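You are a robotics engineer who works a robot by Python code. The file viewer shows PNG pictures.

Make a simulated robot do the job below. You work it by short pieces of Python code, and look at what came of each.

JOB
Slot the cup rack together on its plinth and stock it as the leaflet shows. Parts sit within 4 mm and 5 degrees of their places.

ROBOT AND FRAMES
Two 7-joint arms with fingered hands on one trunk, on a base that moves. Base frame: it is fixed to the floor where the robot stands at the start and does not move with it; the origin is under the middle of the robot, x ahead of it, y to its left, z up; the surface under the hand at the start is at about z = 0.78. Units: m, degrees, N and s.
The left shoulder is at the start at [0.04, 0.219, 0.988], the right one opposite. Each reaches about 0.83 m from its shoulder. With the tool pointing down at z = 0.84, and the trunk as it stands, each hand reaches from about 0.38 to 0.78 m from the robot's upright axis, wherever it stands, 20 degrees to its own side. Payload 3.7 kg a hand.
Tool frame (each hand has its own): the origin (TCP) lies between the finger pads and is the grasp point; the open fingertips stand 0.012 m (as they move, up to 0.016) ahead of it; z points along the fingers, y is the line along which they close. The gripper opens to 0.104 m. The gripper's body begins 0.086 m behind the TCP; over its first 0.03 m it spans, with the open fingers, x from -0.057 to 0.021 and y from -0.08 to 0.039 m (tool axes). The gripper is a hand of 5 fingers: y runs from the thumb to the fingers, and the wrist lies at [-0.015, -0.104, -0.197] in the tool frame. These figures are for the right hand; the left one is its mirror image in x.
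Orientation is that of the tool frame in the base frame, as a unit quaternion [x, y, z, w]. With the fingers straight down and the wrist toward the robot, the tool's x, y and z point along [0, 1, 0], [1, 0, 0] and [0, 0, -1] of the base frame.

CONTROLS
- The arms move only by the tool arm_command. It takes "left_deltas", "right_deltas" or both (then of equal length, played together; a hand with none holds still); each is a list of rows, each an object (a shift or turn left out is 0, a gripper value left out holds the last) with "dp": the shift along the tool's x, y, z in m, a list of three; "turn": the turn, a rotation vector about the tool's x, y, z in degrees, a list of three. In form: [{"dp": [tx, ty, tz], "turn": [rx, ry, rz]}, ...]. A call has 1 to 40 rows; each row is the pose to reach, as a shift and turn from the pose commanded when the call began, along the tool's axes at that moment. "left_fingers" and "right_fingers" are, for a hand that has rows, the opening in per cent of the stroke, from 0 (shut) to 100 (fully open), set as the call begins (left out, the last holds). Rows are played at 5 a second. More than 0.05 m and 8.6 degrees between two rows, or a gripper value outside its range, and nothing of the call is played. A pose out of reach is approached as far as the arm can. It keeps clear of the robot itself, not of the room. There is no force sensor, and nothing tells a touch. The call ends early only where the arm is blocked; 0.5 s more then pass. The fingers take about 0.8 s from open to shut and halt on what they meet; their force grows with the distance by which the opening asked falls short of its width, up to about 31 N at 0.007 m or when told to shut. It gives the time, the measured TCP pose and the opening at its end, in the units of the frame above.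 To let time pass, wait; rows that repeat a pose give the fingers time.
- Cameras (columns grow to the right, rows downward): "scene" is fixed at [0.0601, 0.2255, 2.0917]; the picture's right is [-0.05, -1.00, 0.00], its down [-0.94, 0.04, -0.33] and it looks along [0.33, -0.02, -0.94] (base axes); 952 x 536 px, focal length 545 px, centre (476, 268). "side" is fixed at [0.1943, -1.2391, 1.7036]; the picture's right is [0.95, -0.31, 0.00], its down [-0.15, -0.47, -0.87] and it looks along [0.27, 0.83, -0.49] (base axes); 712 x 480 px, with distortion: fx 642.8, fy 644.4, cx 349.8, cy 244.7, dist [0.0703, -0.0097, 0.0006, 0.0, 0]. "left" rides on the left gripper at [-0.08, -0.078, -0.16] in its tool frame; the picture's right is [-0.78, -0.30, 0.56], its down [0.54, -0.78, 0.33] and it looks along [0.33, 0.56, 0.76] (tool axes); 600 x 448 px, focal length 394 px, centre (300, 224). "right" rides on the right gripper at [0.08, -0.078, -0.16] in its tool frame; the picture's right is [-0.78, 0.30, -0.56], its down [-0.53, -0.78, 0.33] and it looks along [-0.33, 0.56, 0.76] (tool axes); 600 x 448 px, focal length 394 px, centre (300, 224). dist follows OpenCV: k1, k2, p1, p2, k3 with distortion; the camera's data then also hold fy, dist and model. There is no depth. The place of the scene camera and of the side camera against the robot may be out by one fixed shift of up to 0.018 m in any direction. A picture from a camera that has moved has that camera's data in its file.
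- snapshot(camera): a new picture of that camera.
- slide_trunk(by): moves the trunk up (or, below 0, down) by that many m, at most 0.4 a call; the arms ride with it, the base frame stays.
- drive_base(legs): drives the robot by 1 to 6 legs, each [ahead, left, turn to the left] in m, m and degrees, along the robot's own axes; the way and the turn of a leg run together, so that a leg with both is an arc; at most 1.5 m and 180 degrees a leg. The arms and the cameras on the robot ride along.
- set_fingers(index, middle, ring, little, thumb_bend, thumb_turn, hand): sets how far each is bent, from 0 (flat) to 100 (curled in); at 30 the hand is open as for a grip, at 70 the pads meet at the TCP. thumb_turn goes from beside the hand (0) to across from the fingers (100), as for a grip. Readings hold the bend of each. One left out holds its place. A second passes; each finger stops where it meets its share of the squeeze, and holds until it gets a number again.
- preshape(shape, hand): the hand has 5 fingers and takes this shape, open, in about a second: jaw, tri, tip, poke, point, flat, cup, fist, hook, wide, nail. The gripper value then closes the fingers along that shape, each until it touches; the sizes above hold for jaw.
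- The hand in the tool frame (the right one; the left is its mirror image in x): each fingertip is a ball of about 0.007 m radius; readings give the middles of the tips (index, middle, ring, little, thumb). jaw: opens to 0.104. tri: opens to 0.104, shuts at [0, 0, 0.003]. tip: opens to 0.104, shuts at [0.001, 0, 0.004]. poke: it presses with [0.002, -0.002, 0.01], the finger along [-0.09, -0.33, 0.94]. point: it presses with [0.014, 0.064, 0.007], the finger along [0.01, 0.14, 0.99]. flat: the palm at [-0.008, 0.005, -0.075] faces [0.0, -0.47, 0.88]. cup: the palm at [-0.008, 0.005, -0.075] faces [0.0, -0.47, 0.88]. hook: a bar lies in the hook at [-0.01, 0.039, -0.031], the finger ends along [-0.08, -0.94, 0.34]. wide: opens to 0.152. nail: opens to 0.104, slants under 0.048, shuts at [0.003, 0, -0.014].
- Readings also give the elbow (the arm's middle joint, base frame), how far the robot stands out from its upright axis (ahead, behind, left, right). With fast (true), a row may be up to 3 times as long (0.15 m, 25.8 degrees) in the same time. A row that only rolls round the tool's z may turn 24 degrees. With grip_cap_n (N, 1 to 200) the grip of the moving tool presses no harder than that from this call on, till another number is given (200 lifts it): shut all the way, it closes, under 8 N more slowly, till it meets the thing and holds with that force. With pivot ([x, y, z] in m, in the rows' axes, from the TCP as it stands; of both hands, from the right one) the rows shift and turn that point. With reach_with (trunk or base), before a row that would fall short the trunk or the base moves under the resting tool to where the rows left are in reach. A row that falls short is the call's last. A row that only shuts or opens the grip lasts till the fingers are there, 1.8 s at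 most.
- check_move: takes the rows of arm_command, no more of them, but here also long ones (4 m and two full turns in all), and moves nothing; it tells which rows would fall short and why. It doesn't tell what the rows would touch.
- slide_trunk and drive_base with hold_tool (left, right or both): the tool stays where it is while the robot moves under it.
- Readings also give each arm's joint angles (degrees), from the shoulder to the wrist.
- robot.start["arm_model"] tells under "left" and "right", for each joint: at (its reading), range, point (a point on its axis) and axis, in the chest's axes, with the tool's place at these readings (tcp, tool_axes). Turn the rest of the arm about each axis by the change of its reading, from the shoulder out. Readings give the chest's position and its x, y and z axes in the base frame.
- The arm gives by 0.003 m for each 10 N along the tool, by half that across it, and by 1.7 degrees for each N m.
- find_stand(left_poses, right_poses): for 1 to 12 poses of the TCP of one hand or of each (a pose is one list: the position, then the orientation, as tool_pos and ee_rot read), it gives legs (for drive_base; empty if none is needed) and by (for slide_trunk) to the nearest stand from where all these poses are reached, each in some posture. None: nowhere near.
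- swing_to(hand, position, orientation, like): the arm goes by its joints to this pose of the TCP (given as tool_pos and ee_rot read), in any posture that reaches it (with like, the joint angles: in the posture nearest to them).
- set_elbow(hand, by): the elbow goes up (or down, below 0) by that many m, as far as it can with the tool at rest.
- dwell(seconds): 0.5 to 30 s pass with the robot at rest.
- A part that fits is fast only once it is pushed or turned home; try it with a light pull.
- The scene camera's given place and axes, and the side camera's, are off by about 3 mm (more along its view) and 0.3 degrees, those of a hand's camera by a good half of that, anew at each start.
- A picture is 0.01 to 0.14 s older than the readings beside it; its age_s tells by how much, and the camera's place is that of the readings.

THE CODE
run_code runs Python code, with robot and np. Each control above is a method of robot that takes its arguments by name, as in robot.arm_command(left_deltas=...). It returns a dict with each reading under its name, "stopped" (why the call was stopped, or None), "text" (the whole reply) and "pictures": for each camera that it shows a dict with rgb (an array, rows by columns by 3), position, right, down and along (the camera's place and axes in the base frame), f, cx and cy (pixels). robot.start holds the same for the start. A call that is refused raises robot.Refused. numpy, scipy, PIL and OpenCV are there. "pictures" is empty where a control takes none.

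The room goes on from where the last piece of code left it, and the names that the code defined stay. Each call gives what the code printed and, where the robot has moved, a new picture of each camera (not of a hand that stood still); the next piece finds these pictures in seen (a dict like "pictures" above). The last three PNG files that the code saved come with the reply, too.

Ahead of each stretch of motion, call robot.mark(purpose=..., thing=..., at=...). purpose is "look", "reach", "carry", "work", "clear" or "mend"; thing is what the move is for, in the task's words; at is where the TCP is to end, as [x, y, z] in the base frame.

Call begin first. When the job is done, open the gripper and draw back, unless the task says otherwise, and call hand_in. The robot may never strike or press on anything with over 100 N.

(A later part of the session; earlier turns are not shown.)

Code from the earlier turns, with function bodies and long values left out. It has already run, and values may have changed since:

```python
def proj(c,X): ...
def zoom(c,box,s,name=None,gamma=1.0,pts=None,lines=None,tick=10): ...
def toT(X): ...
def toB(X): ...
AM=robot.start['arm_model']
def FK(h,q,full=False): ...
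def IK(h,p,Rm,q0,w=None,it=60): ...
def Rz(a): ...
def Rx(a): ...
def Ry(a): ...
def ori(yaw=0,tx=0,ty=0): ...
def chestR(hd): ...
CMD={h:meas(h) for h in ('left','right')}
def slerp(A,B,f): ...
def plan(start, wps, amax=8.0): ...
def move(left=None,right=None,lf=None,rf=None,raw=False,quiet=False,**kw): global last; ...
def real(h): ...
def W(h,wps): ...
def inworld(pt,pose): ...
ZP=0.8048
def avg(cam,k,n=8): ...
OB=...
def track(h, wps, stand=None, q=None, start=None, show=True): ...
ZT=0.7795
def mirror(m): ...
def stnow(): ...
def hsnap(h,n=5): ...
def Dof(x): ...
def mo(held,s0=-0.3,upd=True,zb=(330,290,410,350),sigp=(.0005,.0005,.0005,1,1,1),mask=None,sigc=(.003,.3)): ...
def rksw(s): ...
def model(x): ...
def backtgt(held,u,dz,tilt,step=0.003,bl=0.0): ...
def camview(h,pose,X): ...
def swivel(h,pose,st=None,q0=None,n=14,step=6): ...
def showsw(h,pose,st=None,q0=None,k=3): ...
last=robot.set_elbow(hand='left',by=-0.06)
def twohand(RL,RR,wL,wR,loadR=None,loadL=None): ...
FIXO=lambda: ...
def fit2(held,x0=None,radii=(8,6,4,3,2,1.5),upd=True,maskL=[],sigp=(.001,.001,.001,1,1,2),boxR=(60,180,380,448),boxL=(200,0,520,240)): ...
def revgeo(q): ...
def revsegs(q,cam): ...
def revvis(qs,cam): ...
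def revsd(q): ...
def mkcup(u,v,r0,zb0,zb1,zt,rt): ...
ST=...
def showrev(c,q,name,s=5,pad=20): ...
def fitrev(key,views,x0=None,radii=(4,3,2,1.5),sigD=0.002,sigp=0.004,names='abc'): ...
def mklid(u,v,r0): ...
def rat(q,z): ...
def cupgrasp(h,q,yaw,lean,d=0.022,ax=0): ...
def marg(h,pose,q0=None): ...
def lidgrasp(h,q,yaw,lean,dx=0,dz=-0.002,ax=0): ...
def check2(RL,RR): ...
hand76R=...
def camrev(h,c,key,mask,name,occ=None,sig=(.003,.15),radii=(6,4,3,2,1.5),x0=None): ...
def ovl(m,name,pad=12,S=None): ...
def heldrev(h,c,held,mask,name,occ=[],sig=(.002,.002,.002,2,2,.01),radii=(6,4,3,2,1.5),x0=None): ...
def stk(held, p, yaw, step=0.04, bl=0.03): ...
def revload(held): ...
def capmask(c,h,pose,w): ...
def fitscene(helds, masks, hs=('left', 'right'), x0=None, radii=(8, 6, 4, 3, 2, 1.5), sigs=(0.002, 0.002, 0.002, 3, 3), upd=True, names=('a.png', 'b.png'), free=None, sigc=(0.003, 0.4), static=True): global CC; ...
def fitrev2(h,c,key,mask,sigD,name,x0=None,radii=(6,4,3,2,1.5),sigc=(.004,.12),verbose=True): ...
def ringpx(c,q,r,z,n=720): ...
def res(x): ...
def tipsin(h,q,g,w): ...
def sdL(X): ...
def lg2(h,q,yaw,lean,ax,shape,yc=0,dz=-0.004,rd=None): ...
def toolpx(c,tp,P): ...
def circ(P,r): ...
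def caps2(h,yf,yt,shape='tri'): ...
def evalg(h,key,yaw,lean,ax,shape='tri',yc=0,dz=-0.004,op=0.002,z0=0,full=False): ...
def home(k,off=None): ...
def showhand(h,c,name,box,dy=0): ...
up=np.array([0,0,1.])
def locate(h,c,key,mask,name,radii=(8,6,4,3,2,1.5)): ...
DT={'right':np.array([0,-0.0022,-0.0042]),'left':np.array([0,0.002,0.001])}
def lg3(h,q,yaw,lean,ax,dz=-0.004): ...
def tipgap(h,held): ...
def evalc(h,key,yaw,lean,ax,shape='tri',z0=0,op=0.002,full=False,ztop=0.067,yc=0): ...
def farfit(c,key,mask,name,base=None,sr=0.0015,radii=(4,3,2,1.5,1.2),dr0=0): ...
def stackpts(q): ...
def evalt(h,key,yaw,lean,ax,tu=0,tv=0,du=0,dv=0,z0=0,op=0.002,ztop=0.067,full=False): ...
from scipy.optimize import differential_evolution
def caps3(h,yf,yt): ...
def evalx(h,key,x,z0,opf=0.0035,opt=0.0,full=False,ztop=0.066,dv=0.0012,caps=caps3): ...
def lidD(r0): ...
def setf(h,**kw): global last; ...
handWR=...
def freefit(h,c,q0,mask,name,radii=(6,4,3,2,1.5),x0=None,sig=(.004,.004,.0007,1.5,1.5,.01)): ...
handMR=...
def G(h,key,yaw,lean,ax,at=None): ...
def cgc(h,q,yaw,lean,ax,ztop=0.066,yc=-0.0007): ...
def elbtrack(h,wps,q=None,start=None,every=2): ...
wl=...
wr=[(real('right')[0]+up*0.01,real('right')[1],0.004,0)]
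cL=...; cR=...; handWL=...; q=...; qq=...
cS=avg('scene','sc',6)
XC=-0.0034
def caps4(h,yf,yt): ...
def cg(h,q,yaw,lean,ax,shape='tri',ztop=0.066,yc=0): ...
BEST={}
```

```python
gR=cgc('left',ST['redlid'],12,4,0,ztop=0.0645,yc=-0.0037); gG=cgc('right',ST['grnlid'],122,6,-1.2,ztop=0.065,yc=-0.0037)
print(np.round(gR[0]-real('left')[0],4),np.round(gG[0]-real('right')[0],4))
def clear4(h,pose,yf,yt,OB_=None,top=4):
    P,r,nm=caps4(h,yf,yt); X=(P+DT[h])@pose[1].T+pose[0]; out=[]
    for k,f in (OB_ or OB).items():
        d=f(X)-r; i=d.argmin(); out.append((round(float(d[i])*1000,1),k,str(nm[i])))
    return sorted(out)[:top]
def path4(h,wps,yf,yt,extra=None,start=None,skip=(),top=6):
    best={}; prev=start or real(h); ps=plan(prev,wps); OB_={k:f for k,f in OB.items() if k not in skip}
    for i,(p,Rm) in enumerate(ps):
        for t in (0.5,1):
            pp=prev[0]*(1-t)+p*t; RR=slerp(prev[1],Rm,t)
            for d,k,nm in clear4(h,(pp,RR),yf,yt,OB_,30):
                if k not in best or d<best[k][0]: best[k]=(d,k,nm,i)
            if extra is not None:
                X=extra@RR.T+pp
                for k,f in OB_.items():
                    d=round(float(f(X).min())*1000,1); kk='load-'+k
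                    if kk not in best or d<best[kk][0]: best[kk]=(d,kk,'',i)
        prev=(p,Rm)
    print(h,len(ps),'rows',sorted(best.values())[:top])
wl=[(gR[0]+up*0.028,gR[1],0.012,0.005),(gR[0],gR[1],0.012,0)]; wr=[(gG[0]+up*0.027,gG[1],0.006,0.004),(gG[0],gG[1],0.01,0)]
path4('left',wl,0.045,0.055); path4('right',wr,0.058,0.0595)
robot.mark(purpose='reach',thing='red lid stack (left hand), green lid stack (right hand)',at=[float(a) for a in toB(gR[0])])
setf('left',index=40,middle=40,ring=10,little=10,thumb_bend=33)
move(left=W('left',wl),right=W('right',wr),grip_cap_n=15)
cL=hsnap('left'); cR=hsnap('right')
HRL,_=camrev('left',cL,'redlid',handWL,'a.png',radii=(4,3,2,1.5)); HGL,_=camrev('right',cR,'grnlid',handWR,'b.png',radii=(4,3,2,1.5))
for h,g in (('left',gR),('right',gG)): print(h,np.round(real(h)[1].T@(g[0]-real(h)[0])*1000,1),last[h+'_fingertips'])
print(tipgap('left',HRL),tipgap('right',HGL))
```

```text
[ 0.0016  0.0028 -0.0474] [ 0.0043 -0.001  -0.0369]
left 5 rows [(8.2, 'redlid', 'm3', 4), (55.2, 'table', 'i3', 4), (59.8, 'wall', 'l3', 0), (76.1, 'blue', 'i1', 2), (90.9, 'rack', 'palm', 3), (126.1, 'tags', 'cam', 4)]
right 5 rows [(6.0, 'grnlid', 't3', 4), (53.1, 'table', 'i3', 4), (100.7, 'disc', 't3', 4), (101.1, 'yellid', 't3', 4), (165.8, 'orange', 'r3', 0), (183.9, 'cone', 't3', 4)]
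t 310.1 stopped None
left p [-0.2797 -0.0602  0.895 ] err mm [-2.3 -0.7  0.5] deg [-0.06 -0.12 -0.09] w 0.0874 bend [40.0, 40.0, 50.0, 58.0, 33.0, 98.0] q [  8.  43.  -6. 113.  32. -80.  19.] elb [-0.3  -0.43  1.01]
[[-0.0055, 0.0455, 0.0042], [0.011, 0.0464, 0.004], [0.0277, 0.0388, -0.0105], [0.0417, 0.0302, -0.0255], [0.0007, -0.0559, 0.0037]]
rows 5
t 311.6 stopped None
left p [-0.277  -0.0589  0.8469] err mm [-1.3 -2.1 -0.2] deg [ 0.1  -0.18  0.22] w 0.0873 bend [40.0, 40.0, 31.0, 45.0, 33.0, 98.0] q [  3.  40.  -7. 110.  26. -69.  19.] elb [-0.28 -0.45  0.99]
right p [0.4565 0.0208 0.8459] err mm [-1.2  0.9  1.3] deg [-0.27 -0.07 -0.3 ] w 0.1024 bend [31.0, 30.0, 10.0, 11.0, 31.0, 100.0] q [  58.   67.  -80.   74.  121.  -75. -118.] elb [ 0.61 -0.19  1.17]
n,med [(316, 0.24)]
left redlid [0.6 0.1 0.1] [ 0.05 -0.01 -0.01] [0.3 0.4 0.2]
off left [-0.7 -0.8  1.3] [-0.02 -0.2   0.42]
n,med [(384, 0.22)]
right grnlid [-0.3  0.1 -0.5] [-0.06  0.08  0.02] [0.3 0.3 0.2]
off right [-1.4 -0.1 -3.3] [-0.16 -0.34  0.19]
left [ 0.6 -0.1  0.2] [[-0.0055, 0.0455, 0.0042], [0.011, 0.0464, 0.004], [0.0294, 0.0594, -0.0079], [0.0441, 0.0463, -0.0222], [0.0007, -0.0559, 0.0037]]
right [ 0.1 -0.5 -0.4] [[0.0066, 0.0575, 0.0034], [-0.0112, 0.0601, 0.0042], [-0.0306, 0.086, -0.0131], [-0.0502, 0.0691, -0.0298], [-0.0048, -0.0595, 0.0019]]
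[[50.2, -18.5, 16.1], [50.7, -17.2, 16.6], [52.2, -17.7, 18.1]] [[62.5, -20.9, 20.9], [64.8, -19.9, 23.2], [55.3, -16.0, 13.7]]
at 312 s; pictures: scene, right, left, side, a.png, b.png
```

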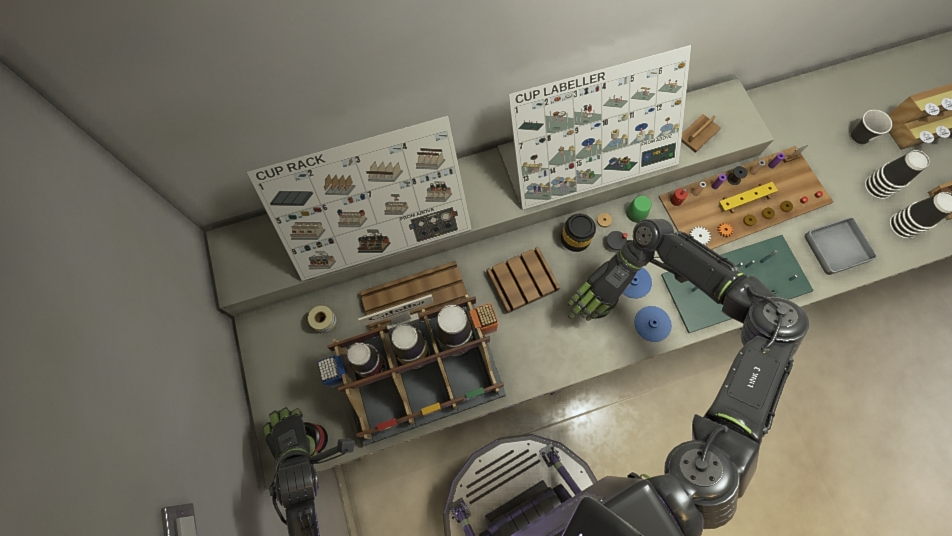

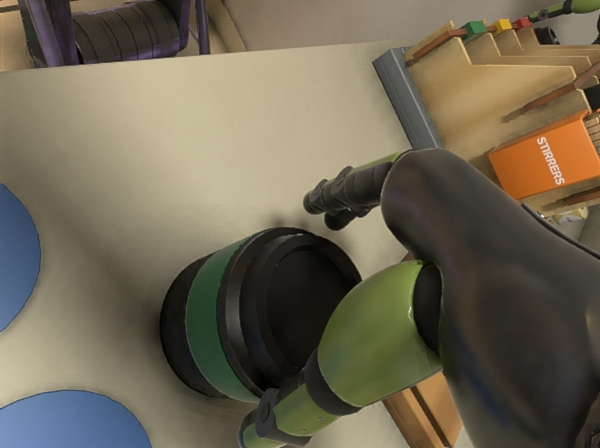

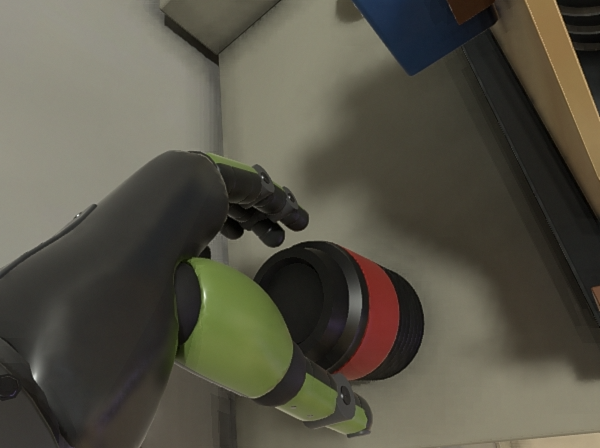

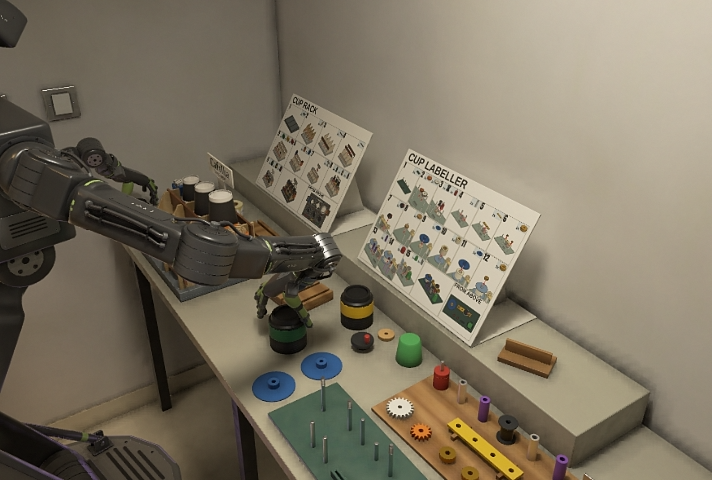

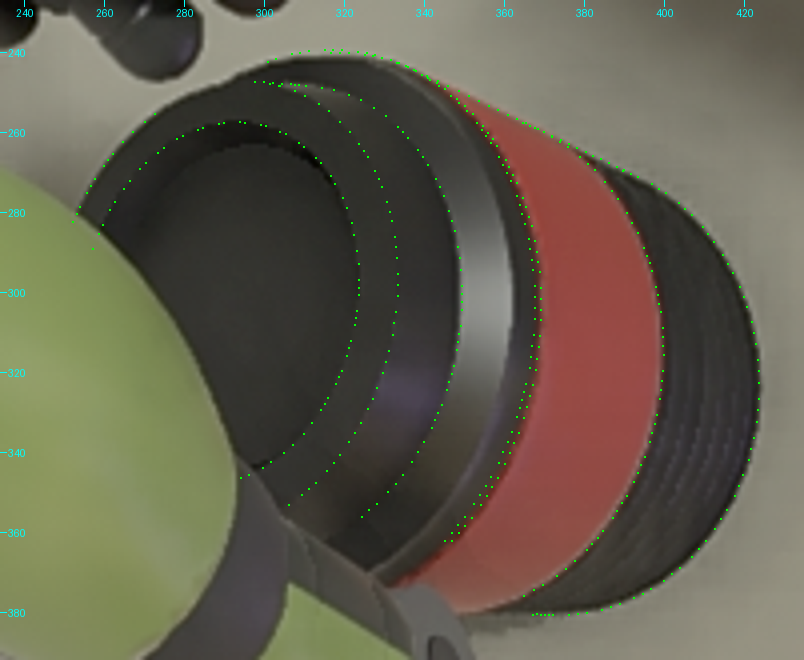

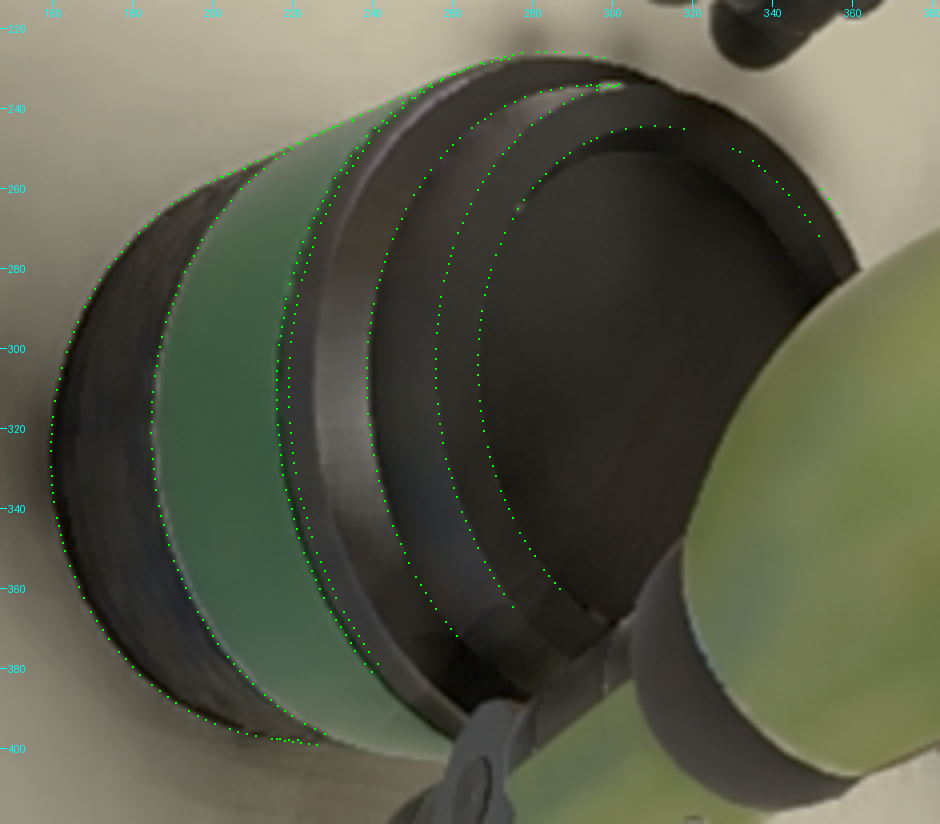

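```python
robot.mark(purpose='reach',thing='green lid stack (right hand), red lid stack (left hand)',at=[float(a) for a in toB(gG[0])])
setf('right',index=44,middle=44.7,thumb_bend=36.3)
setf('left',index=50.5,middle=51,thumb_bend=42.5,ring=10,little=10)
cL1=hsnap('left'); cR1=hsnap('right')
HRL1,_=heldrev('left',cL1,HRL,handWL,'a.png',radii=(6,4,3,2,1.5)); HGL1,_=heldrev('right',cR1,HGL,hand76R,'b.png',radii=(6,4,3,2,1.5))
print(tipgap('left',HRL1),tipgap('right',HGL1))
```

```text
t 312.9 stopped None
right p [0.4565 0.0207 0.846 ] err mm [-1.2  0.8  1.4] deg [-0.27 -0.07 -0.3 ] w 0.0884 bend [38.0, 44.0, 10.0, 11.0, 35.0, 99.0] q [  58.   67.  -80.   75.  121.  -75. -118.] elb [ 0.61 -0.19  1.17]
[[0.0068, 0.0481, 0.0034], [-0.0112, 0.0412, 0.0038], [-0.0306, 0.086, -0.0131], [-0.0502, 0.0691, -0.0298], [-0.0043, -0.0553, 0.0023]]
t 314.5 stopped None
left p [-0.2771 -0.059   0.8469] err mm [-1.4 -2.2 -0.2] deg [ 0.1  -0.18  0.22] w 0.0642 bend [50.0, 51.0, 11.0, 20.0, 41.0, 97.0] q [  3.  40.  -7. 110.  26. -69.  19.] elb [-0.28 -0.45  0.99]
[[-0.0067, 0.0335, 0.0042], [0.0114, 0.0317, 0.0041], [0.0307, 0.0853, -0.0127], [0.0478, 0.0648, -0.0261], [-0.0017, -0.0458, 0.003]]
n,med [(330, 0.21)]
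left slip [ 1.9 -2.1  0.4] [-0.09 -0.11  0.  ] bottom [-0.2782 -0.0628  0.7799] axis [-0.11  0.09]
n,med [(368, 0.22)]
right slip [ 1.4 -3.6 -1. ] [-0.02 -0.02  0.  ] bottom [0.4615 0.0222 0.7785] axis [-0.02  0.02]
[[40.9, -18.9, 6.8], [39.0, -17.5, 4.9], [39.7, -17.6, 5.6]] [[46.7, -20.0, 5.1], [46.5, -17.5, 4.9], [47.8, -17.6, 6.2]]
at 315 s; pictures: scene, right, left, side, a.png, b.png
```

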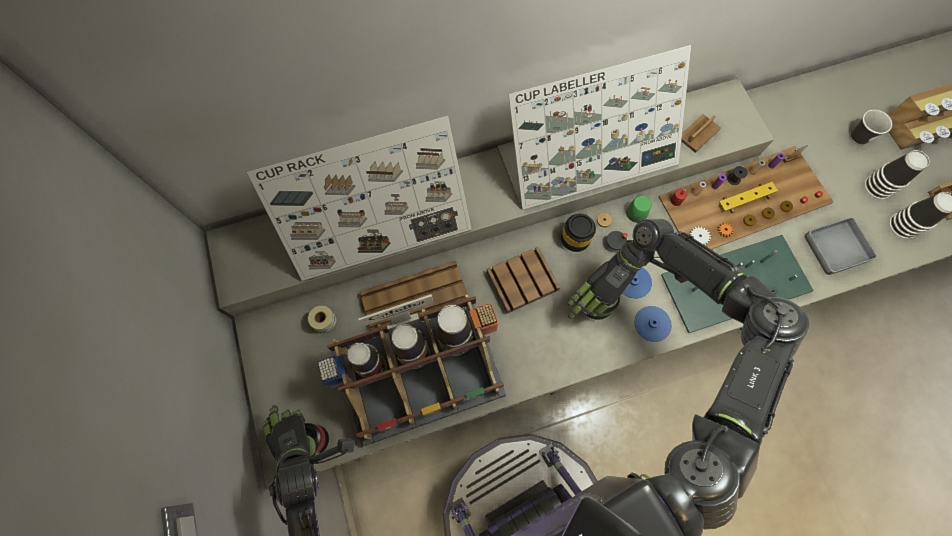

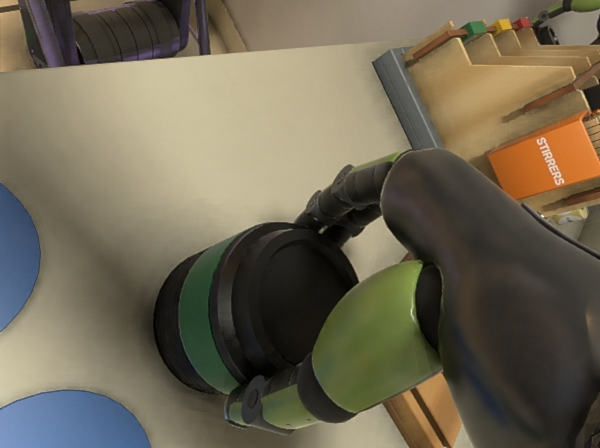

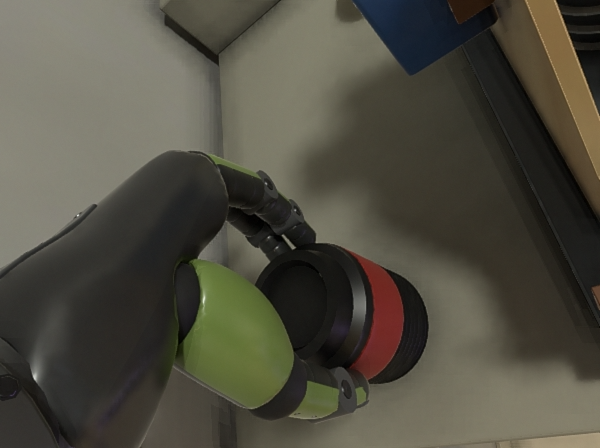

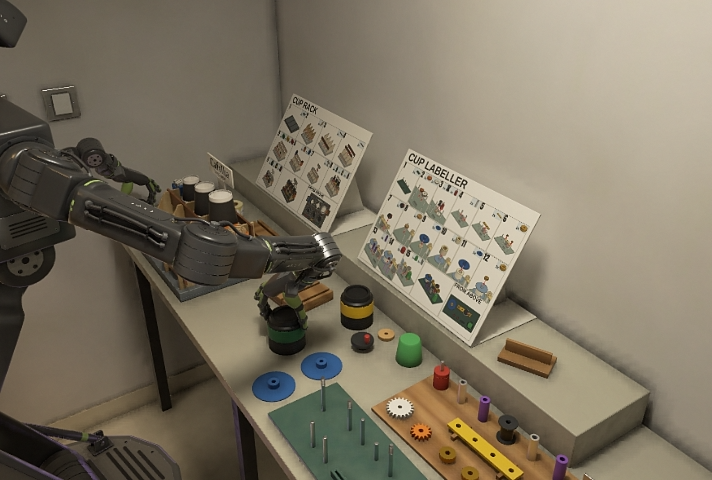

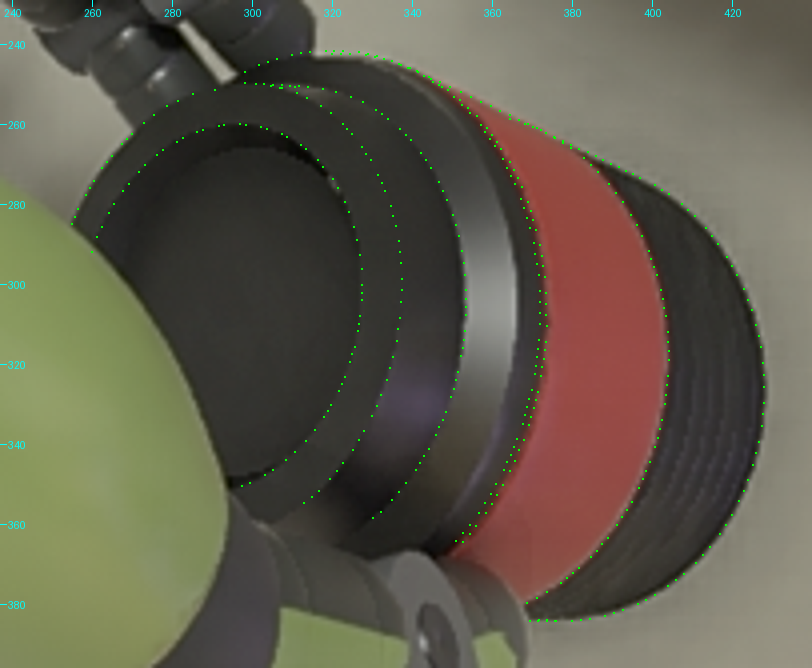

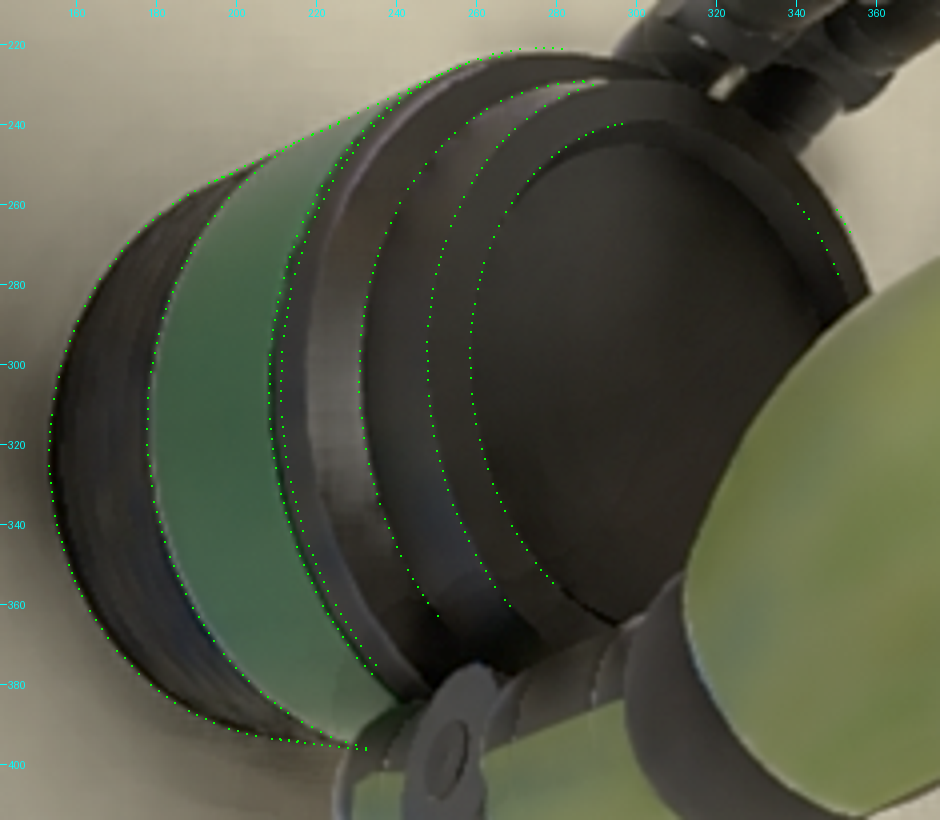

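```python
HRL,HGL=HRL1,HGL1
for h,H in (('right',HGL),('left',HRL)):
    print(h,last[h+'_bend'],last[h+'_fingertips'],last[h+'_gripper_width'])
    c=H['p']+H['R']@[0,0,0.063]-DT[h]; print('axis at grip height, true tool frame',np.round(c*1000,1))
def handnow(h,opf=0,opt=0):
    T=np.array(last[h+'_fingertips']); m=np.array([-1 if h=='left' else 1,1,1]); T=T*m
    Pi,r,nm=caps4('right',T[0,1]+opf,-T[4,1]+opt); Pm,_,_=caps4('right',T[1,1]+opf,-T[4,1]+opt); P=Pi.copy(); k=np.array([n[0]=='m' for n in nm]); P[k]=Pm[k]
    k=np.array([n[0]=='t' for n in nm]); P[k,0]+=(T[4,0]+0.0045)*np.clip((P[k,2]+0.088)/0.091,0,1)
    return P*m+DT[h],r,nm
def stkt(held,p,yaw,tu=0,tv=0,step=0.04,bl=0.03):
    # as stk, with the stack's top leaning tu toward +u and tv toward +v; p is the middle of its bottom
    Rm=Ry(tu)@Rx(-tv)@stk(held,p,yaw)[1]; return (np.array(p)-Rm@held['p'],Rm,step,bl)
def inbay(h,held,p,yaw,tu=0,tv=0,opf=0,opt=0,top=6,zs=(0,)):
    w=stkt(held,p,yaw,tu,tv); P,r,nm=handnow(h,opf,opt); X=P@w[1].T+w[0]; d=np.min([sdL(X+[0,0,z])-r for z in zs],0)
    return sorted([(round(float(d[nm==n].min())*1000,1),str(n)) for n in set(nm)])[:top]
for yaw in (126,128,130,132,134):
    print(yaw,inbay('right',HGL,[0.099,-0.0459,ZP+0.004],yaw,-1.9,0,0.0035,zs=(0,.01,.02)))
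for yaw in (-126,-128,-130,-132,-134):
    print(yaw,inbay('left',HRL,[-0.1,-0.0471,ZP+0.002],yaw,1.5,0,0.0035,zs=(0,.01,.02)))
```

```text
right [43.0, 43.0, 10.0, 11.0, 37.0, 96.0] [[0.0061, 0.0429, 0.0038], [-0.0126, 0.041, 0.0033], [-0.0306, 0.086, -0.0131], [-0.0502, 0.0691, -0.0298], [0.004, -0.0512, 0.0034]] 0.0785
axis at grip height, true tool frame [ 0.6 -3.5  4. ]
left [50.0, 51.0, 11.0, 20.0, 41.0, 97.0] [[-0.0067, 0.0335, 0.0042], [0.0114, 0.0317, 0.0041], [0.0307, 0.0853, -0.0127], [0.0478, 0.0648, -0.0261], [-0.0017, -0.0458, 0.003]] 0.0642
axis at grip height, true tool frame [ 2.6 -6.3  4.1]
126 [(-1.1, 't2'), (-0.3, 't3'), (1.3, 'm3'), (3.0, 'i3'), (3.1, 't1'), (4.1, 'wrist')]
128 [(-0.2, 't2'), (0.6, 't3'), (1.8, 'm3'), (2.9, 'wrist'), (3.2, 't1'), (3.9, 'i3')]
130 [(0.8, 't2'), (1.5, 'wrist'), (1.6, 't3'), (1.9, 'm3'), (3.4, 't1'), (4.6, 'i3')]
132 [(-0.1, 'wrist'), (1.8, 't2'), (1.9, 'm3'), (2.6, 't3'), (3.8, 't1'), (4.4, 'i3')]
134 [(-1.7, 'wrist'), (2.0, 'm3'), (2.4, 't2'), (3.2, 't3'), (3.7, 'i3'), (4.3, 't1')]
-126 [(2.4, 't2'), (3.2, 'm3'), (3.2, 't3'), (4.6, 't1'), (6.7, 'i3'), (12.6, 'palm')]
-128 [(3.1, 't2'), (3.8, 'm3'), (3.9, 't3'), (4.5, 't1'), (5.5, 'i3'), (12.4, 'i2')]
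-130 [(3.9, 't2'), (4.2, 'i3'), (4.3, 'm3'), (4.7, 't1'), (4.7, 't3'), (11.6, 'i2')]
-132 [(2.7, 'i3'), (4.7, 't2'), (4.8, 'm3'), (4.9, 't1'), (5.5, 't3'), (11.0, 'i2')]
-134 [(1.2, 'i3'), (5.3, 't1'), (5.4, 'm3'), (5.5, 't2'), (6.3, 't3'), (10.3, 'i2')]
at 315 s; pictures: none, as the robot has not moved
```

```python
cS=avg('scene','sc',8); cD=avg('side','sd',8)
def drawhand(h,c,box,s,name,names=('palm','wrist','l1','t1','t2','t3','i3'),shift=(0,0,0),gamma=0.7):
    P,r,nm=handnow(h); tp=real(h); X=P@tp[1].T+tp[0]+shift; cp=toT(c['position']); L=[]
    for i in range(len(X)):
        if nm[i] in names and i%7 in ((0,1,2,3,4,6) if nm[i]=='wrist' else (0,6)):
            d=X[i]-cp; d/=np.linalg.norm(d); e1=np.cross(d,[1,0,0]); e1/=np.linalg.norm(e1); e2=np.cross(d,e1); a=np.linspace(0,2*np.pi,40)[:,None]
            L.append(np.array(proj(c,toB(X[i]+r[i]*(np.cos(a)*e1+np.sin(a)*e2)))))
    zoom(c,box,s,name,gamma=gamma,lines=L,tick=20)
drawhand('right',cS,(560,220,670,330),9,'a.png'); drawhand('right',cD,(245,225,355,335),9,'b.png'); drawhand('left',cS,(250,395,360,505),9,'c.png')
```

```text
at 315 s; pictures: a.png, b.png, c.png
```

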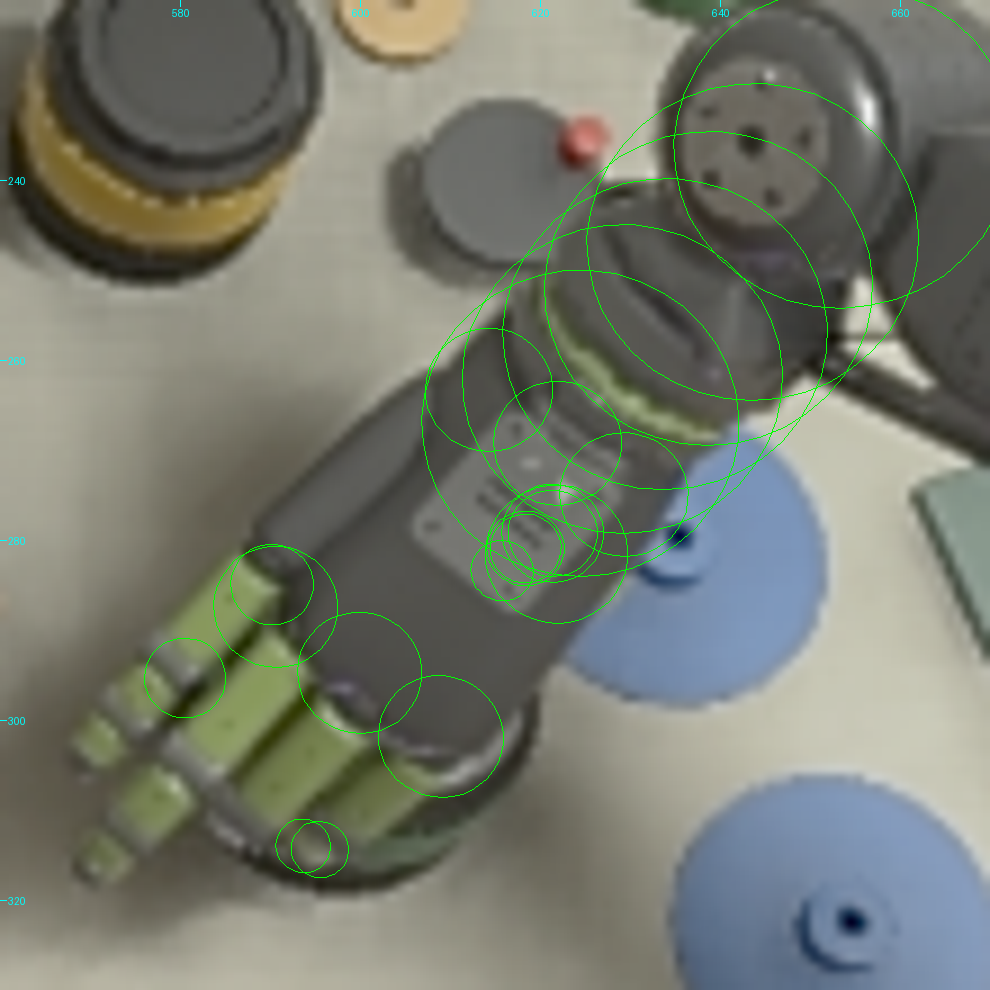

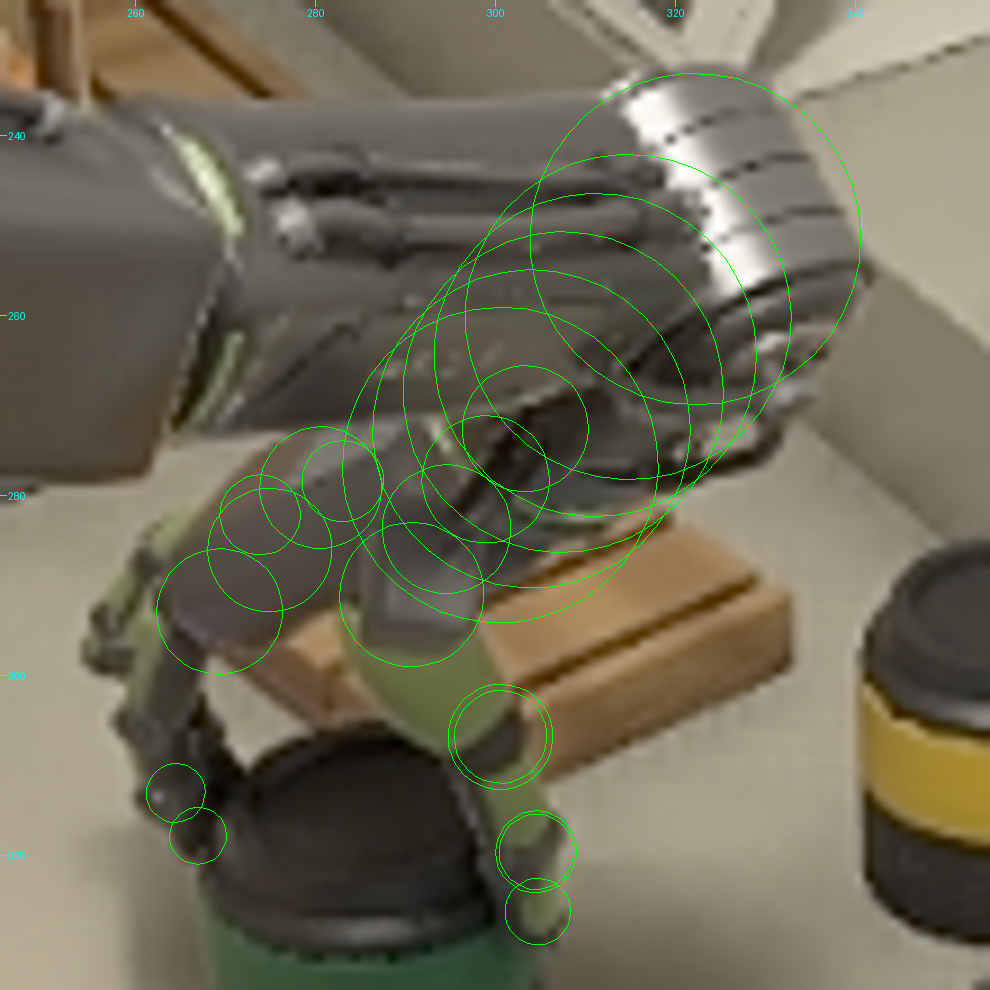

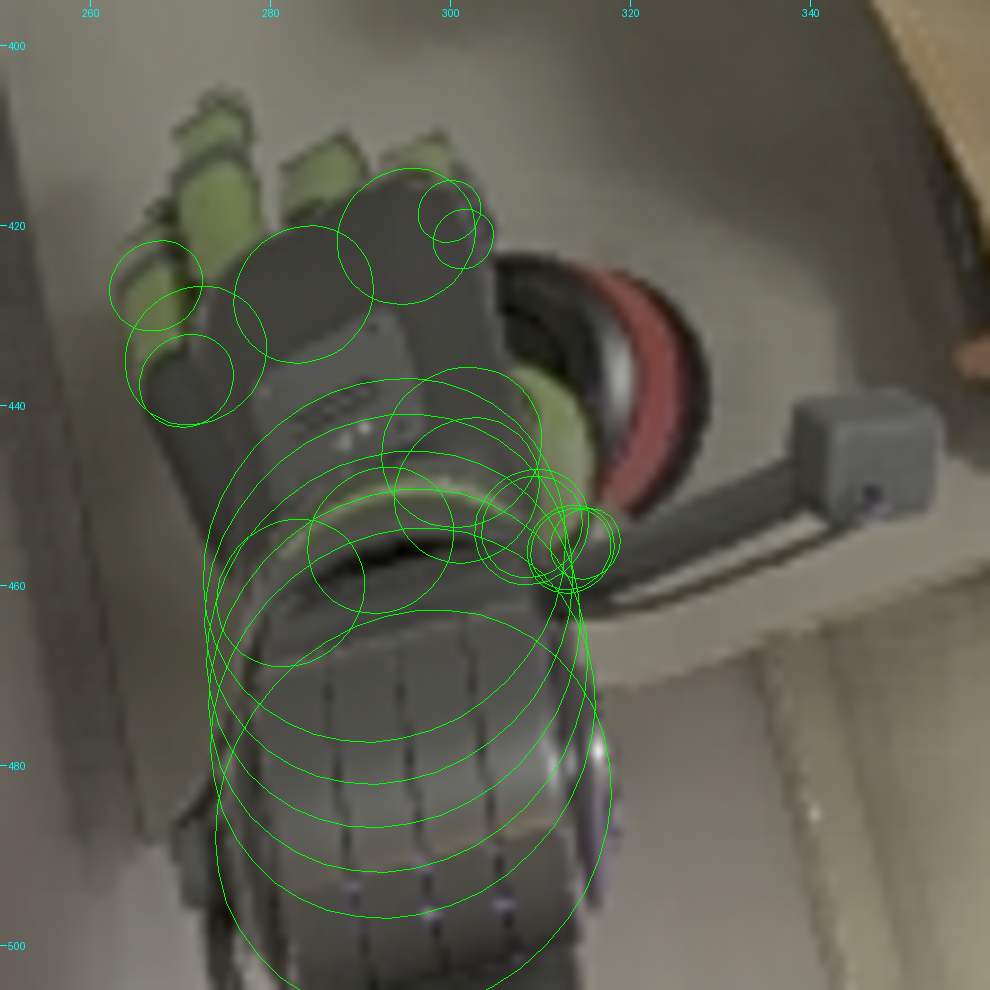

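```python
def path5(h,wps,held=None,start=None,skip=(),top=6,opf=0,opt=0):
    best={}; prev=start or real(h); ps=plan(prev,wps); OB_={k:f for k,f in OB.items() if k not in skip}; P,r,nm=handnow(h,opf,opt); r=np.where(nm=='wrist',0.033,r)
    ex=None if held is None else stackpts(held)@held['R'].T+held['p']
    for i,(p,Rm) in enumerate(ps):
        for t in (0.5,1):
            pp=prev[0]*(1-t)+p*t; RR=slerp(prev[1],Rm,t); X=P@RR.T+pp
            for k,f in OB_.items():
                d=f(X)-r; j=d.argmin(); d=round(float(d[j])*1000,1)
                if k not in best or d<best[k][0]: best[k]=(d,k,str(nm[j]),i)
                if ex is not None:
                    d=round(float(f(ex@RR.T+pp).min())*1000,1); kk='load-'+k
                    if kk not in best or d<best[kk][0]: best[kk]=(d,kk,'',i)
        prev=(p,Rm)
    print(h,len(ps),'rows',sorted(best.values())[:top])
def two5(RL,RR):
    n=max(len(RL),len(RR)); RL=list(RL)+[RL[-1]]*(n-len(RL)); RR=list(RR)+[RR[-1]]*(n-len(RR)); Pl,rl,_=handnow('left'); Pr,rr,_=handnow('right')
    return np.round([1000*(np.linalg.norm((Pl@a[1].T+a[0])[:,None]-(Pr@b[1].T+b[0])[None],axis=2)-rl[:,None]-rr[None]).min() for a,b in zip(RL,RR)])
bg=inworld(HGL,real('right'))['p']; br=inworld(HRL,real('left'))['p']
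wr=[stkt(HGL,bg+[-0.003,-0.002,0.035],122,0,0,0.015,0.02),stkt(HGL,[0.33,-0.05,0.885],126,0,0,0.04,0.05),stkt(HGL,[0.16,-0.105,0.892],133,0,-2,0.035,0.03),stkt(HGL,[0.1,-0.075,0.888],133,0,-4,0.02,0.015),stkt(HGL,[0.1,-0.05,0.876],133,0,-4,0.012,0)]
wl=[stkt(HRL,br+[0.002,-0.002,0.04],12,0,0,0.015,0.02),stkt(HRL,[-0.25,-0.09,0.88],5,0,0,0.035,0.03),stkt(HRL,[-0.175,-0.11,0.89],-50,0,0,0.04,0.04),stkt(HRL,[-0.135,-0.095,0.885],-125,0,0,0.03,0)]
path5('right',wr,HGL,skip=('grnlid',)); path5('left',wl,HRL,skip=('redlid',))
print(two5(plan(real('left'),wl),plan(real('right'),wr)))
elbtrack('left',wl,every=3); track('right',wr)
check2(plan(CMD['left'],W('left',wl)),plan(CMD['right'],W('right',wr)))
```

```text
right 19 rows [(5.1, 'load-table', '', 0), (5.5, 'load-rack', '', 18), (6.3, 'load-tags', '', 18), (9.3, 'rack', 't3', 18), (15.3, 'load-grncup', '', 18), (37.4, 'grncup', 't3', 18)]
left 22 rows [(6.7, 'load-table', '', 0), (14.4, 'load-rack', '', 21), (18.2, 'load-tags', '', 21), (31.0, 'blue', 'r3', 8), (31.3, 'rack', 'r3', 10), (48.2, 'redcup', 'r3', 11)]
[540. 536. 528. 510. 481. 449. 417. 387. 342. 297. 254. 214. 184. 152. 117.  85.  65.  55.  51.  50.  52.  53.]
   [-0.285, -0.445, 0.994, 32.852]
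   [-0.3, -0.444, 1.008, 24.808]
   [-0.324, -0.454, 1.035, 18.188]
   [-0.336, -0.448, 1.05, 20.475]
   [-0.338, -0.421, 1.054, 26.47]
   [-0.33, -0.38, 1.053, 23.803]
   [-0.314, -0.335, 1.054, 11.277]
   [-0.3, -0.305, 1.057, 3.028]
   [-0.3, -0.305, 1.057, 3.028]
right q [ 72.  33. -84. 103.  98. -65. -62.] err 0.0002 margin 25 elbow [ 0.46 -0.08  1.15] min u 0.458 min z 1.147
every row is in reach
at 315 s; pictures: scene, side
```

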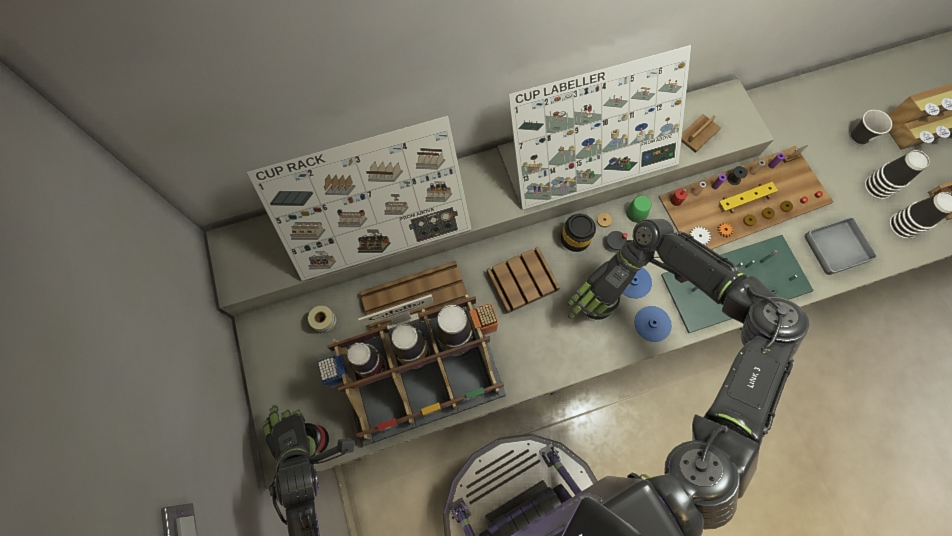

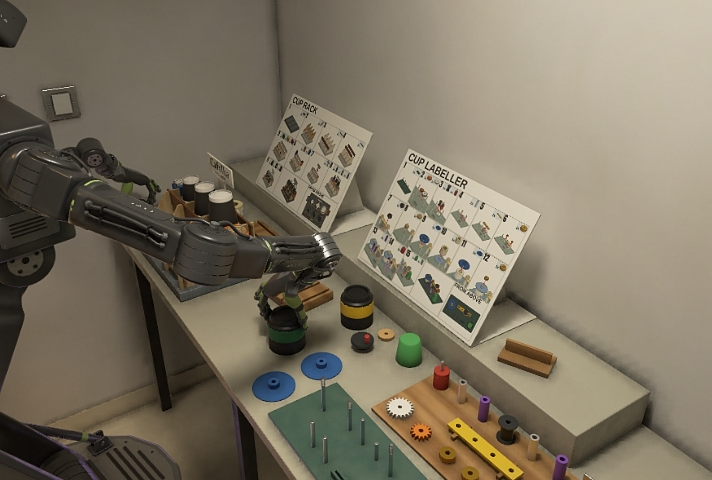

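```python
def trk(h,poses,stand,q):
    su,sv,hd=stand; Rc=chestR(hd); pc=np.array([su,sv,last['chest position'][2]]); rg=np.array(AM[h]['range']); q=np.array(q); out=[]
    for p,Rm in poses:
        q,e=IK(h,Rc.T@(p-pc),Rc.T@Rm,q,it=25); out.append(np.r_[Rc@FK(h,q,True)[2][3]+pc,np.minimum(q-rg[:,0],rg[:,1]-q).min(),e])
    return np.array(out),q
s0=np.array(stnow()[:3])
wl=[stkt(HRL,br+[0.002,-0.002,0.04],12,0,0,0.015,0.02),stkt(HRL,[-0.24,-0.095,0.88],10,0,0,0.035,0.03),stkt(HRL,[-0.15,-0.11,0.885],-35,0,0,0.04,0.04),stkt(HRL,[-0.12,-0.085,0.882],-122,0,0,0.03,0)]
wl2=wl+[stkt(HRL,[-0.1,-0.05,0.875],-130),stkt(HRL,[-0.1,-0.047,ZP],-130,1.5)]
wr2=wr+[stkt(HGL,[0.1,-0.047,ZP],133,-2),stkt(HGL,[0.1,-0.07,0.88],133),stkt(HGL,[0.35,0.0,0.88],100),stkt(HGL,[0.478,0.2,0.83],75),stkt(HGL,[0.478,0.2,ZT],75),stkt(HGL,[0.3,-0.08,0.88],110),stkt(HGL,[0.0,-0.09,0.88],133),stkt(HGL,[0.0,-0.047,ZP],133)]
PL_=plan(real('left'),wl2); PR_=plan(real('right'),wr2)
for st in ((0.1436,-0.4457,10.45),(0.2,-0.4457,10.45),(0.2,-0.48,10.45),(0.23,-0.46,10.45),(0.2,-0.47,5),(0.23,-0.47,15),(0.26,-0.46,15)):
    ql=np.array(last['left_joint angles']); qr=np.array(last['right_joint angles'])
    for f in np.linspace(0,1,6):
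        s=s0*(1-f)+np.array(st)*f; ql=trk('left',[real('left')],s,ql)[1]; qr=trk('right',[real('right')],s,qr)[1]
    a,_=trk('left',PL_,st,ql); b,_=trk('right',PR_,st,qr)
    print(st,'L min u',round(a[:,0].min(),3),'margin',round(a[:,3].min()),'end',np.round(a[-1,:4],2),'| R margin',round(b[:,3].min()),'err',round(b[:,4].max(),4),'elb z',round(b[:,2].min(),2))
```

```text
(0.1436, -0.4457, 10.45) L min u -0.328 margin 4 end [-0.25 -0.26  1.04  8.14] | R margin 22 err 0.0002 elb z 1.1
(0.2, -0.4457, 10.45) L min u -0.29 margin 1 end [-0.22 -0.27  1.05  5.57] | R margin 22 err 0.0002 elb z 1.11
(0.2, -0.48, 10.45) L min u -0.278 margin 0 end [-0.2  -0.28  1.06  5.38] | R margin 12 err 0.0067 elb z 1.12
(0.23, -0.46, 10.45) L min u -0.262 margin 0 end [-0.19 -0.28  1.07  4.81] | R margin 17 err 0.0001 elb z 1.12
(0.2, -0.47, 5) L min u -0.298 margin 2 end [-0.22 -0.27  1.06  6.29] | R margin 0 err 0.757 elb z 1.01
(0.23, -0.47, 15) L min u -0.245 margin 0 end [-0.17 -0.28  1.08  5.46] | R margin 24 err 0.0002 elb z 1.11
(0.26, -0.46, 15) L min u -0.224 margin 0 end [-0.16 -0.28  1.09  5.28] | R margin 18 err 0.0001 elb z 1.12
at 315 s; pictures: none, as the robot has not moved
```

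```python
def swivel(h,pose,st,q0,steps=range(0,8),sgn=1):
    su,sv,hd=st; Rc=chestR(hd); pc=np.array([su,sv,last['chest position'][2]]); rg=np.array(AM[h]['range']); p=Rc.T@(pose[0]-pc); Rm=Rc.T@pose[1]; q=np.array(q0,float)
    for k in steps:
        q,e=IK(h,p,Rm,q,it=60); print('   ',np.round(Rc@FK(h,q,True)[2][3]+pc,3),np.round(q),round(np.minimum(q-rg[:,0],rg[:,1]-q).min()),round(e,4)); q=q+np.array([0,4,-9,0,0,0,0])*sgn
hov=stkt(HRL,[-0.1,-0.05,0.875],-130)
for st in ((0.1436,-0.4457,10.45),(0.21,-0.45,12)):
    print(st); swivel('left',hov,st,[45,29,-44,78,83,-105,-105])
```

```text
(0.1436, -0.4457, 10.45)
    [-0.266 -0.256  1.062] [  49.   31.  -40.   85.   91. -112.  -96.] 3 0.0001
    [-0.275 -0.256  1.074] [  51.   33.  -44.   85.   94. -109.  -96.] 6 0.0
    [-0.283 -0.255  1.085] [  54.   35.  -49.   85.   97. -106.  -96.] 9 0.0
    [-0.291 -0.255  1.097] [  56.   36.  -54.   85.  100. -103.  -97.] 12 0.0
    [-0.297 -0.253  1.109] [  59.   38.  -58.   85.  103. -101.  -97.] 14 0.0
    [-0.302 -0.252  1.121] [ 62.  39. -63.  85. 105. -98. -98.] 17 0.0001
    [-0.307 -0.251  1.133] [ 65.  40. -68.  85. 108. -95. -99.] 20 0.0001
    [-0.31  -0.249  1.145] [  68.   41.  -73.   85.  111.  -93. -100.] 22 0.0001
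(0.21, -0.45, 12)
    [-0.22  -0.272  1.082] [  52.   34.  -41.   76.   91. -115. -107.] 0 0.0002
    [-0.228 -0.272  1.092] [  55.   36.  -46.   76.   95. -112. -107.] 3 0.0
    [-0.235 -0.273  1.103] [  57.   38.  -51.   76.   98. -109. -107.] 6 0.0
    [-0.241 -0.273  1.114] [  60.   39.  -56.   76.  101. -107. -108.] 8 0.0
    [-0.246 -0.272  1.126] [  62.   40.  -61.   76.  104. -104. -108.] 11 0.0001
    [-0.25  -0.272  1.137] [  65.   41.  -66.   76.  107. -102. -109.] 13 0.0001
    [-0.254 -0.271  1.148] [  68.   42.  -71.   76.  110.  -99. -110.] 16 0.0001
    [-0.257 -0.269  1.159] [  71.   43.  -76.   76.  112.  -97. -110.] 18 0.0001
at 315 s; pictures: none, as the robot has not moved
```

```python
for wl in ([stkt(HRL,br+[0.002,-0.002,0.035],12,0,0,0.015,0.02),stkt(HRL,[-0.225,-0.10,0.878],14,0,0,0.035,0.03),stkt(HRL,[-0.125,-0.115,0.882],-10,0,0,0.04,0.03),stkt(HRL,[-0.105,-0.11,0.882],-60,0,0,0.04,0.01),stkt(HRL,[-0.115,-0.075,0.882],-122,0,0,0.03,0)],
           [stkt(HRL,br+[0.002,-0.002,0.035],12,0,0,0.015,0.02),stkt(HRL,[-0.215,-0.10,0.878],20,0,0,0.035,0.03),stkt(HRL,[-0.11,-0.115,0.882],0,0,0,0.04,0.03),stkt(HRL,[-0.10,-0.11,0.882],-55,0,0,0.04,0.01),stkt(HRL,[-0.112,-0.072,0.882],-122,0,0,0.03,0)]):
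    path5('left',wl,HRL,skip=('redlid',)); a,_=trk('left',plan(real('left'),wl),s0,last['left_joint angles']); print(np.round(a[::2,:4],3).tolist())
    print(two5(plan(real('left'),wl),plan(real('right'),wr)))
```

```text
left 24 rows [(6.5, 'load-table', '', 0), (7.7, 'load-rack', '', 23), (14.4, 'load-tags', '', 7), (25.3, 'rack', 'r3', 8), (35.7, 'redcup', 'r3', 10), (38.6, 'blue', 'r3', 7)]
[[-0.285, -0.446, 0.994, 32.883], [-0.29, -0.443, 0.999, 28.308], [-0.292, -0.44, 1.0, 16.942], [-0.288, -0.431, 0.997, 8.692], [-0.29, -0.424, 0.999, 6.835], [-0.303, -0.422, 1.011, 9.365], [-0.313, -0.415, 1.024, 13.776], [-0.318, -0.4, 1.032, 19.546], [-0.317, -0.376, 1.037, 26.729], [-0.311, -0.348, 1.042, 22.665], [-0.301, -0.319, 1.048, 14.588], [-0.291, -0.292, 1.056, 7.072]]
[540. 535. 523. 496. 452. 402. 348. 302. 272. 235. 194. 157. 130. 105.  83.  63.  47.  31.  21.  19.  21.  21.  23.  25.]
left 25 rows [(6.6, 'load-table', '', 0), (8.4, 'load-rack', '', 24), (13.8, 'load-tags', '', 7), (25.6, 'rack', 'r3', 8), (34.7, 'redcup', 'r3', 10), (42.8, 'blue', 'r3', 7)]
[[-0.285, -0.446, 0.994, 32.86], [-0.289, -0.442, 0.998, 28.149], [-0.282, -0.432, 0.992, 16.433], [-0.27, -0.415, 0.984, 7.583], [-0.269, -0.409, 0.983, 4.965], [-0.286, -0.413, 0.997, 6.759], [-0.302, -0.413, 1.012, 10.548], [-0.313, -0.404, 1.025, 15.998], [-0.316, -0.385, 1.033, 22.868], [-0.312, -0.359, 1.039, 26.65], [-0.304, -0.33, 1.045, 18.793], [-0.294, -0.301, 1.052, 10.514], [-0.287, -0.285, 1.057, 6.057]]
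[540. 535. 521. 490. 440. 387. 327. 275. 246. 224. 189. 153. 128. 103.  80.  60.  51.  38.  24.  19.  16.  17.  18.  20.  21.]
at 315 s; pictures: none, as the robot has not moved
```

```python
wl=[stkt(HRL,br+[0.002,-0.002,0.04],12,0,0,0.015,0.02),stkt(HRL,[-0.225,-0.10,0.882],14,0,0,0.035,0.03),stkt(HRL,[-0.13,-0.115,0.886],-10,0,0,0.04,0.03),stkt(HRL,[-0.115,-0.11,0.886],-60,0,0,0.04,0.01),stkt(HRL,[-0.118,-0.09,0.884],-115,0,0,0.03,0)]
wr[-1]=stkt(HGL,[0.1,-0.052,0.877],133,0,-4,0.012,0)
path5('left',wl,HRL,skip=('redlid',)); a,_=trk('left',plan(real('left'),wl),s0,last['left_joint angles']); print(a[:,0].min(),a[:,3].min()); print(two5(plan(real('left'),wl),plan(real('right'),wr)).min())
if check2(plan(CMD['left'],W('left',wl)),plan(CMD['right'],W('right',wr))):
    robot.mark(purpose='carry',thing='green lid stack (right hand), red lid stack (left hand)',at=[float(a) for a in toB(wr[-1][0])])
    move(left=W('left',wl),right=W('right',wr))
    del OB['grnlid'],OB['redlid']
    print(last['left_fingertips'],last['right_fingertips'])
```

```text
left 23 rows [(6.6, 'load-table', '', 0), (16.5, 'load-rack', '', 22), (17.2, 'load-tags', '', 22), (29.5, 'rack', 'r3', 8), (37.0, 'redcup', 'r3', 10), (39.8, 'blue', 'r3', 7)]
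-0.3214517931533533 6.826292289258646
24.0
every row is in reach
rows 23
t 320.3 stopped None
left p [-0.1149 -0.0947  0.9529] err mm [-0.6 -0.8  1.7] deg [ 0.06 -0.21  0.14] w 0.0643 bend [50.0, 51.0, 10.0, 16.0, 42.0, 97.0] q [  42.   44.  -38.  100.   97. -101.  -81.] elb [-0.31 -0.31  1.07]
right p [ 0.0959 -0.0605  0.9426] err mm [-0.9 -0.8 -0.1] deg [-0.04 -0.41  0.18] w 0.0782 bend [42.0, 43.0, 10.0, 11.0, 36.0, 96.0] q [ 72.  33. -84. 104.  98. -64. -61.] elb [ 0.46 -0.08  1.15]
[[-0.005, 0.033, 0.0041], [0.0114, 0.0317, 0.0041], [0.0315, 0.087, -0.013], [0.0481, 0.0672, -0.0267], [-0.0017, -0.0458, 0.003]] [[0.0071, 0.0424, 0.0046], [-0.0126, 0.041, 0.0033], [-0.0306, 0.086, -0.0131], [-0.0502, 0.0691, -0.0298], [0.0044, -0.05, 0.0034]]
at 320 s; pictures: scene, right, left, side
```

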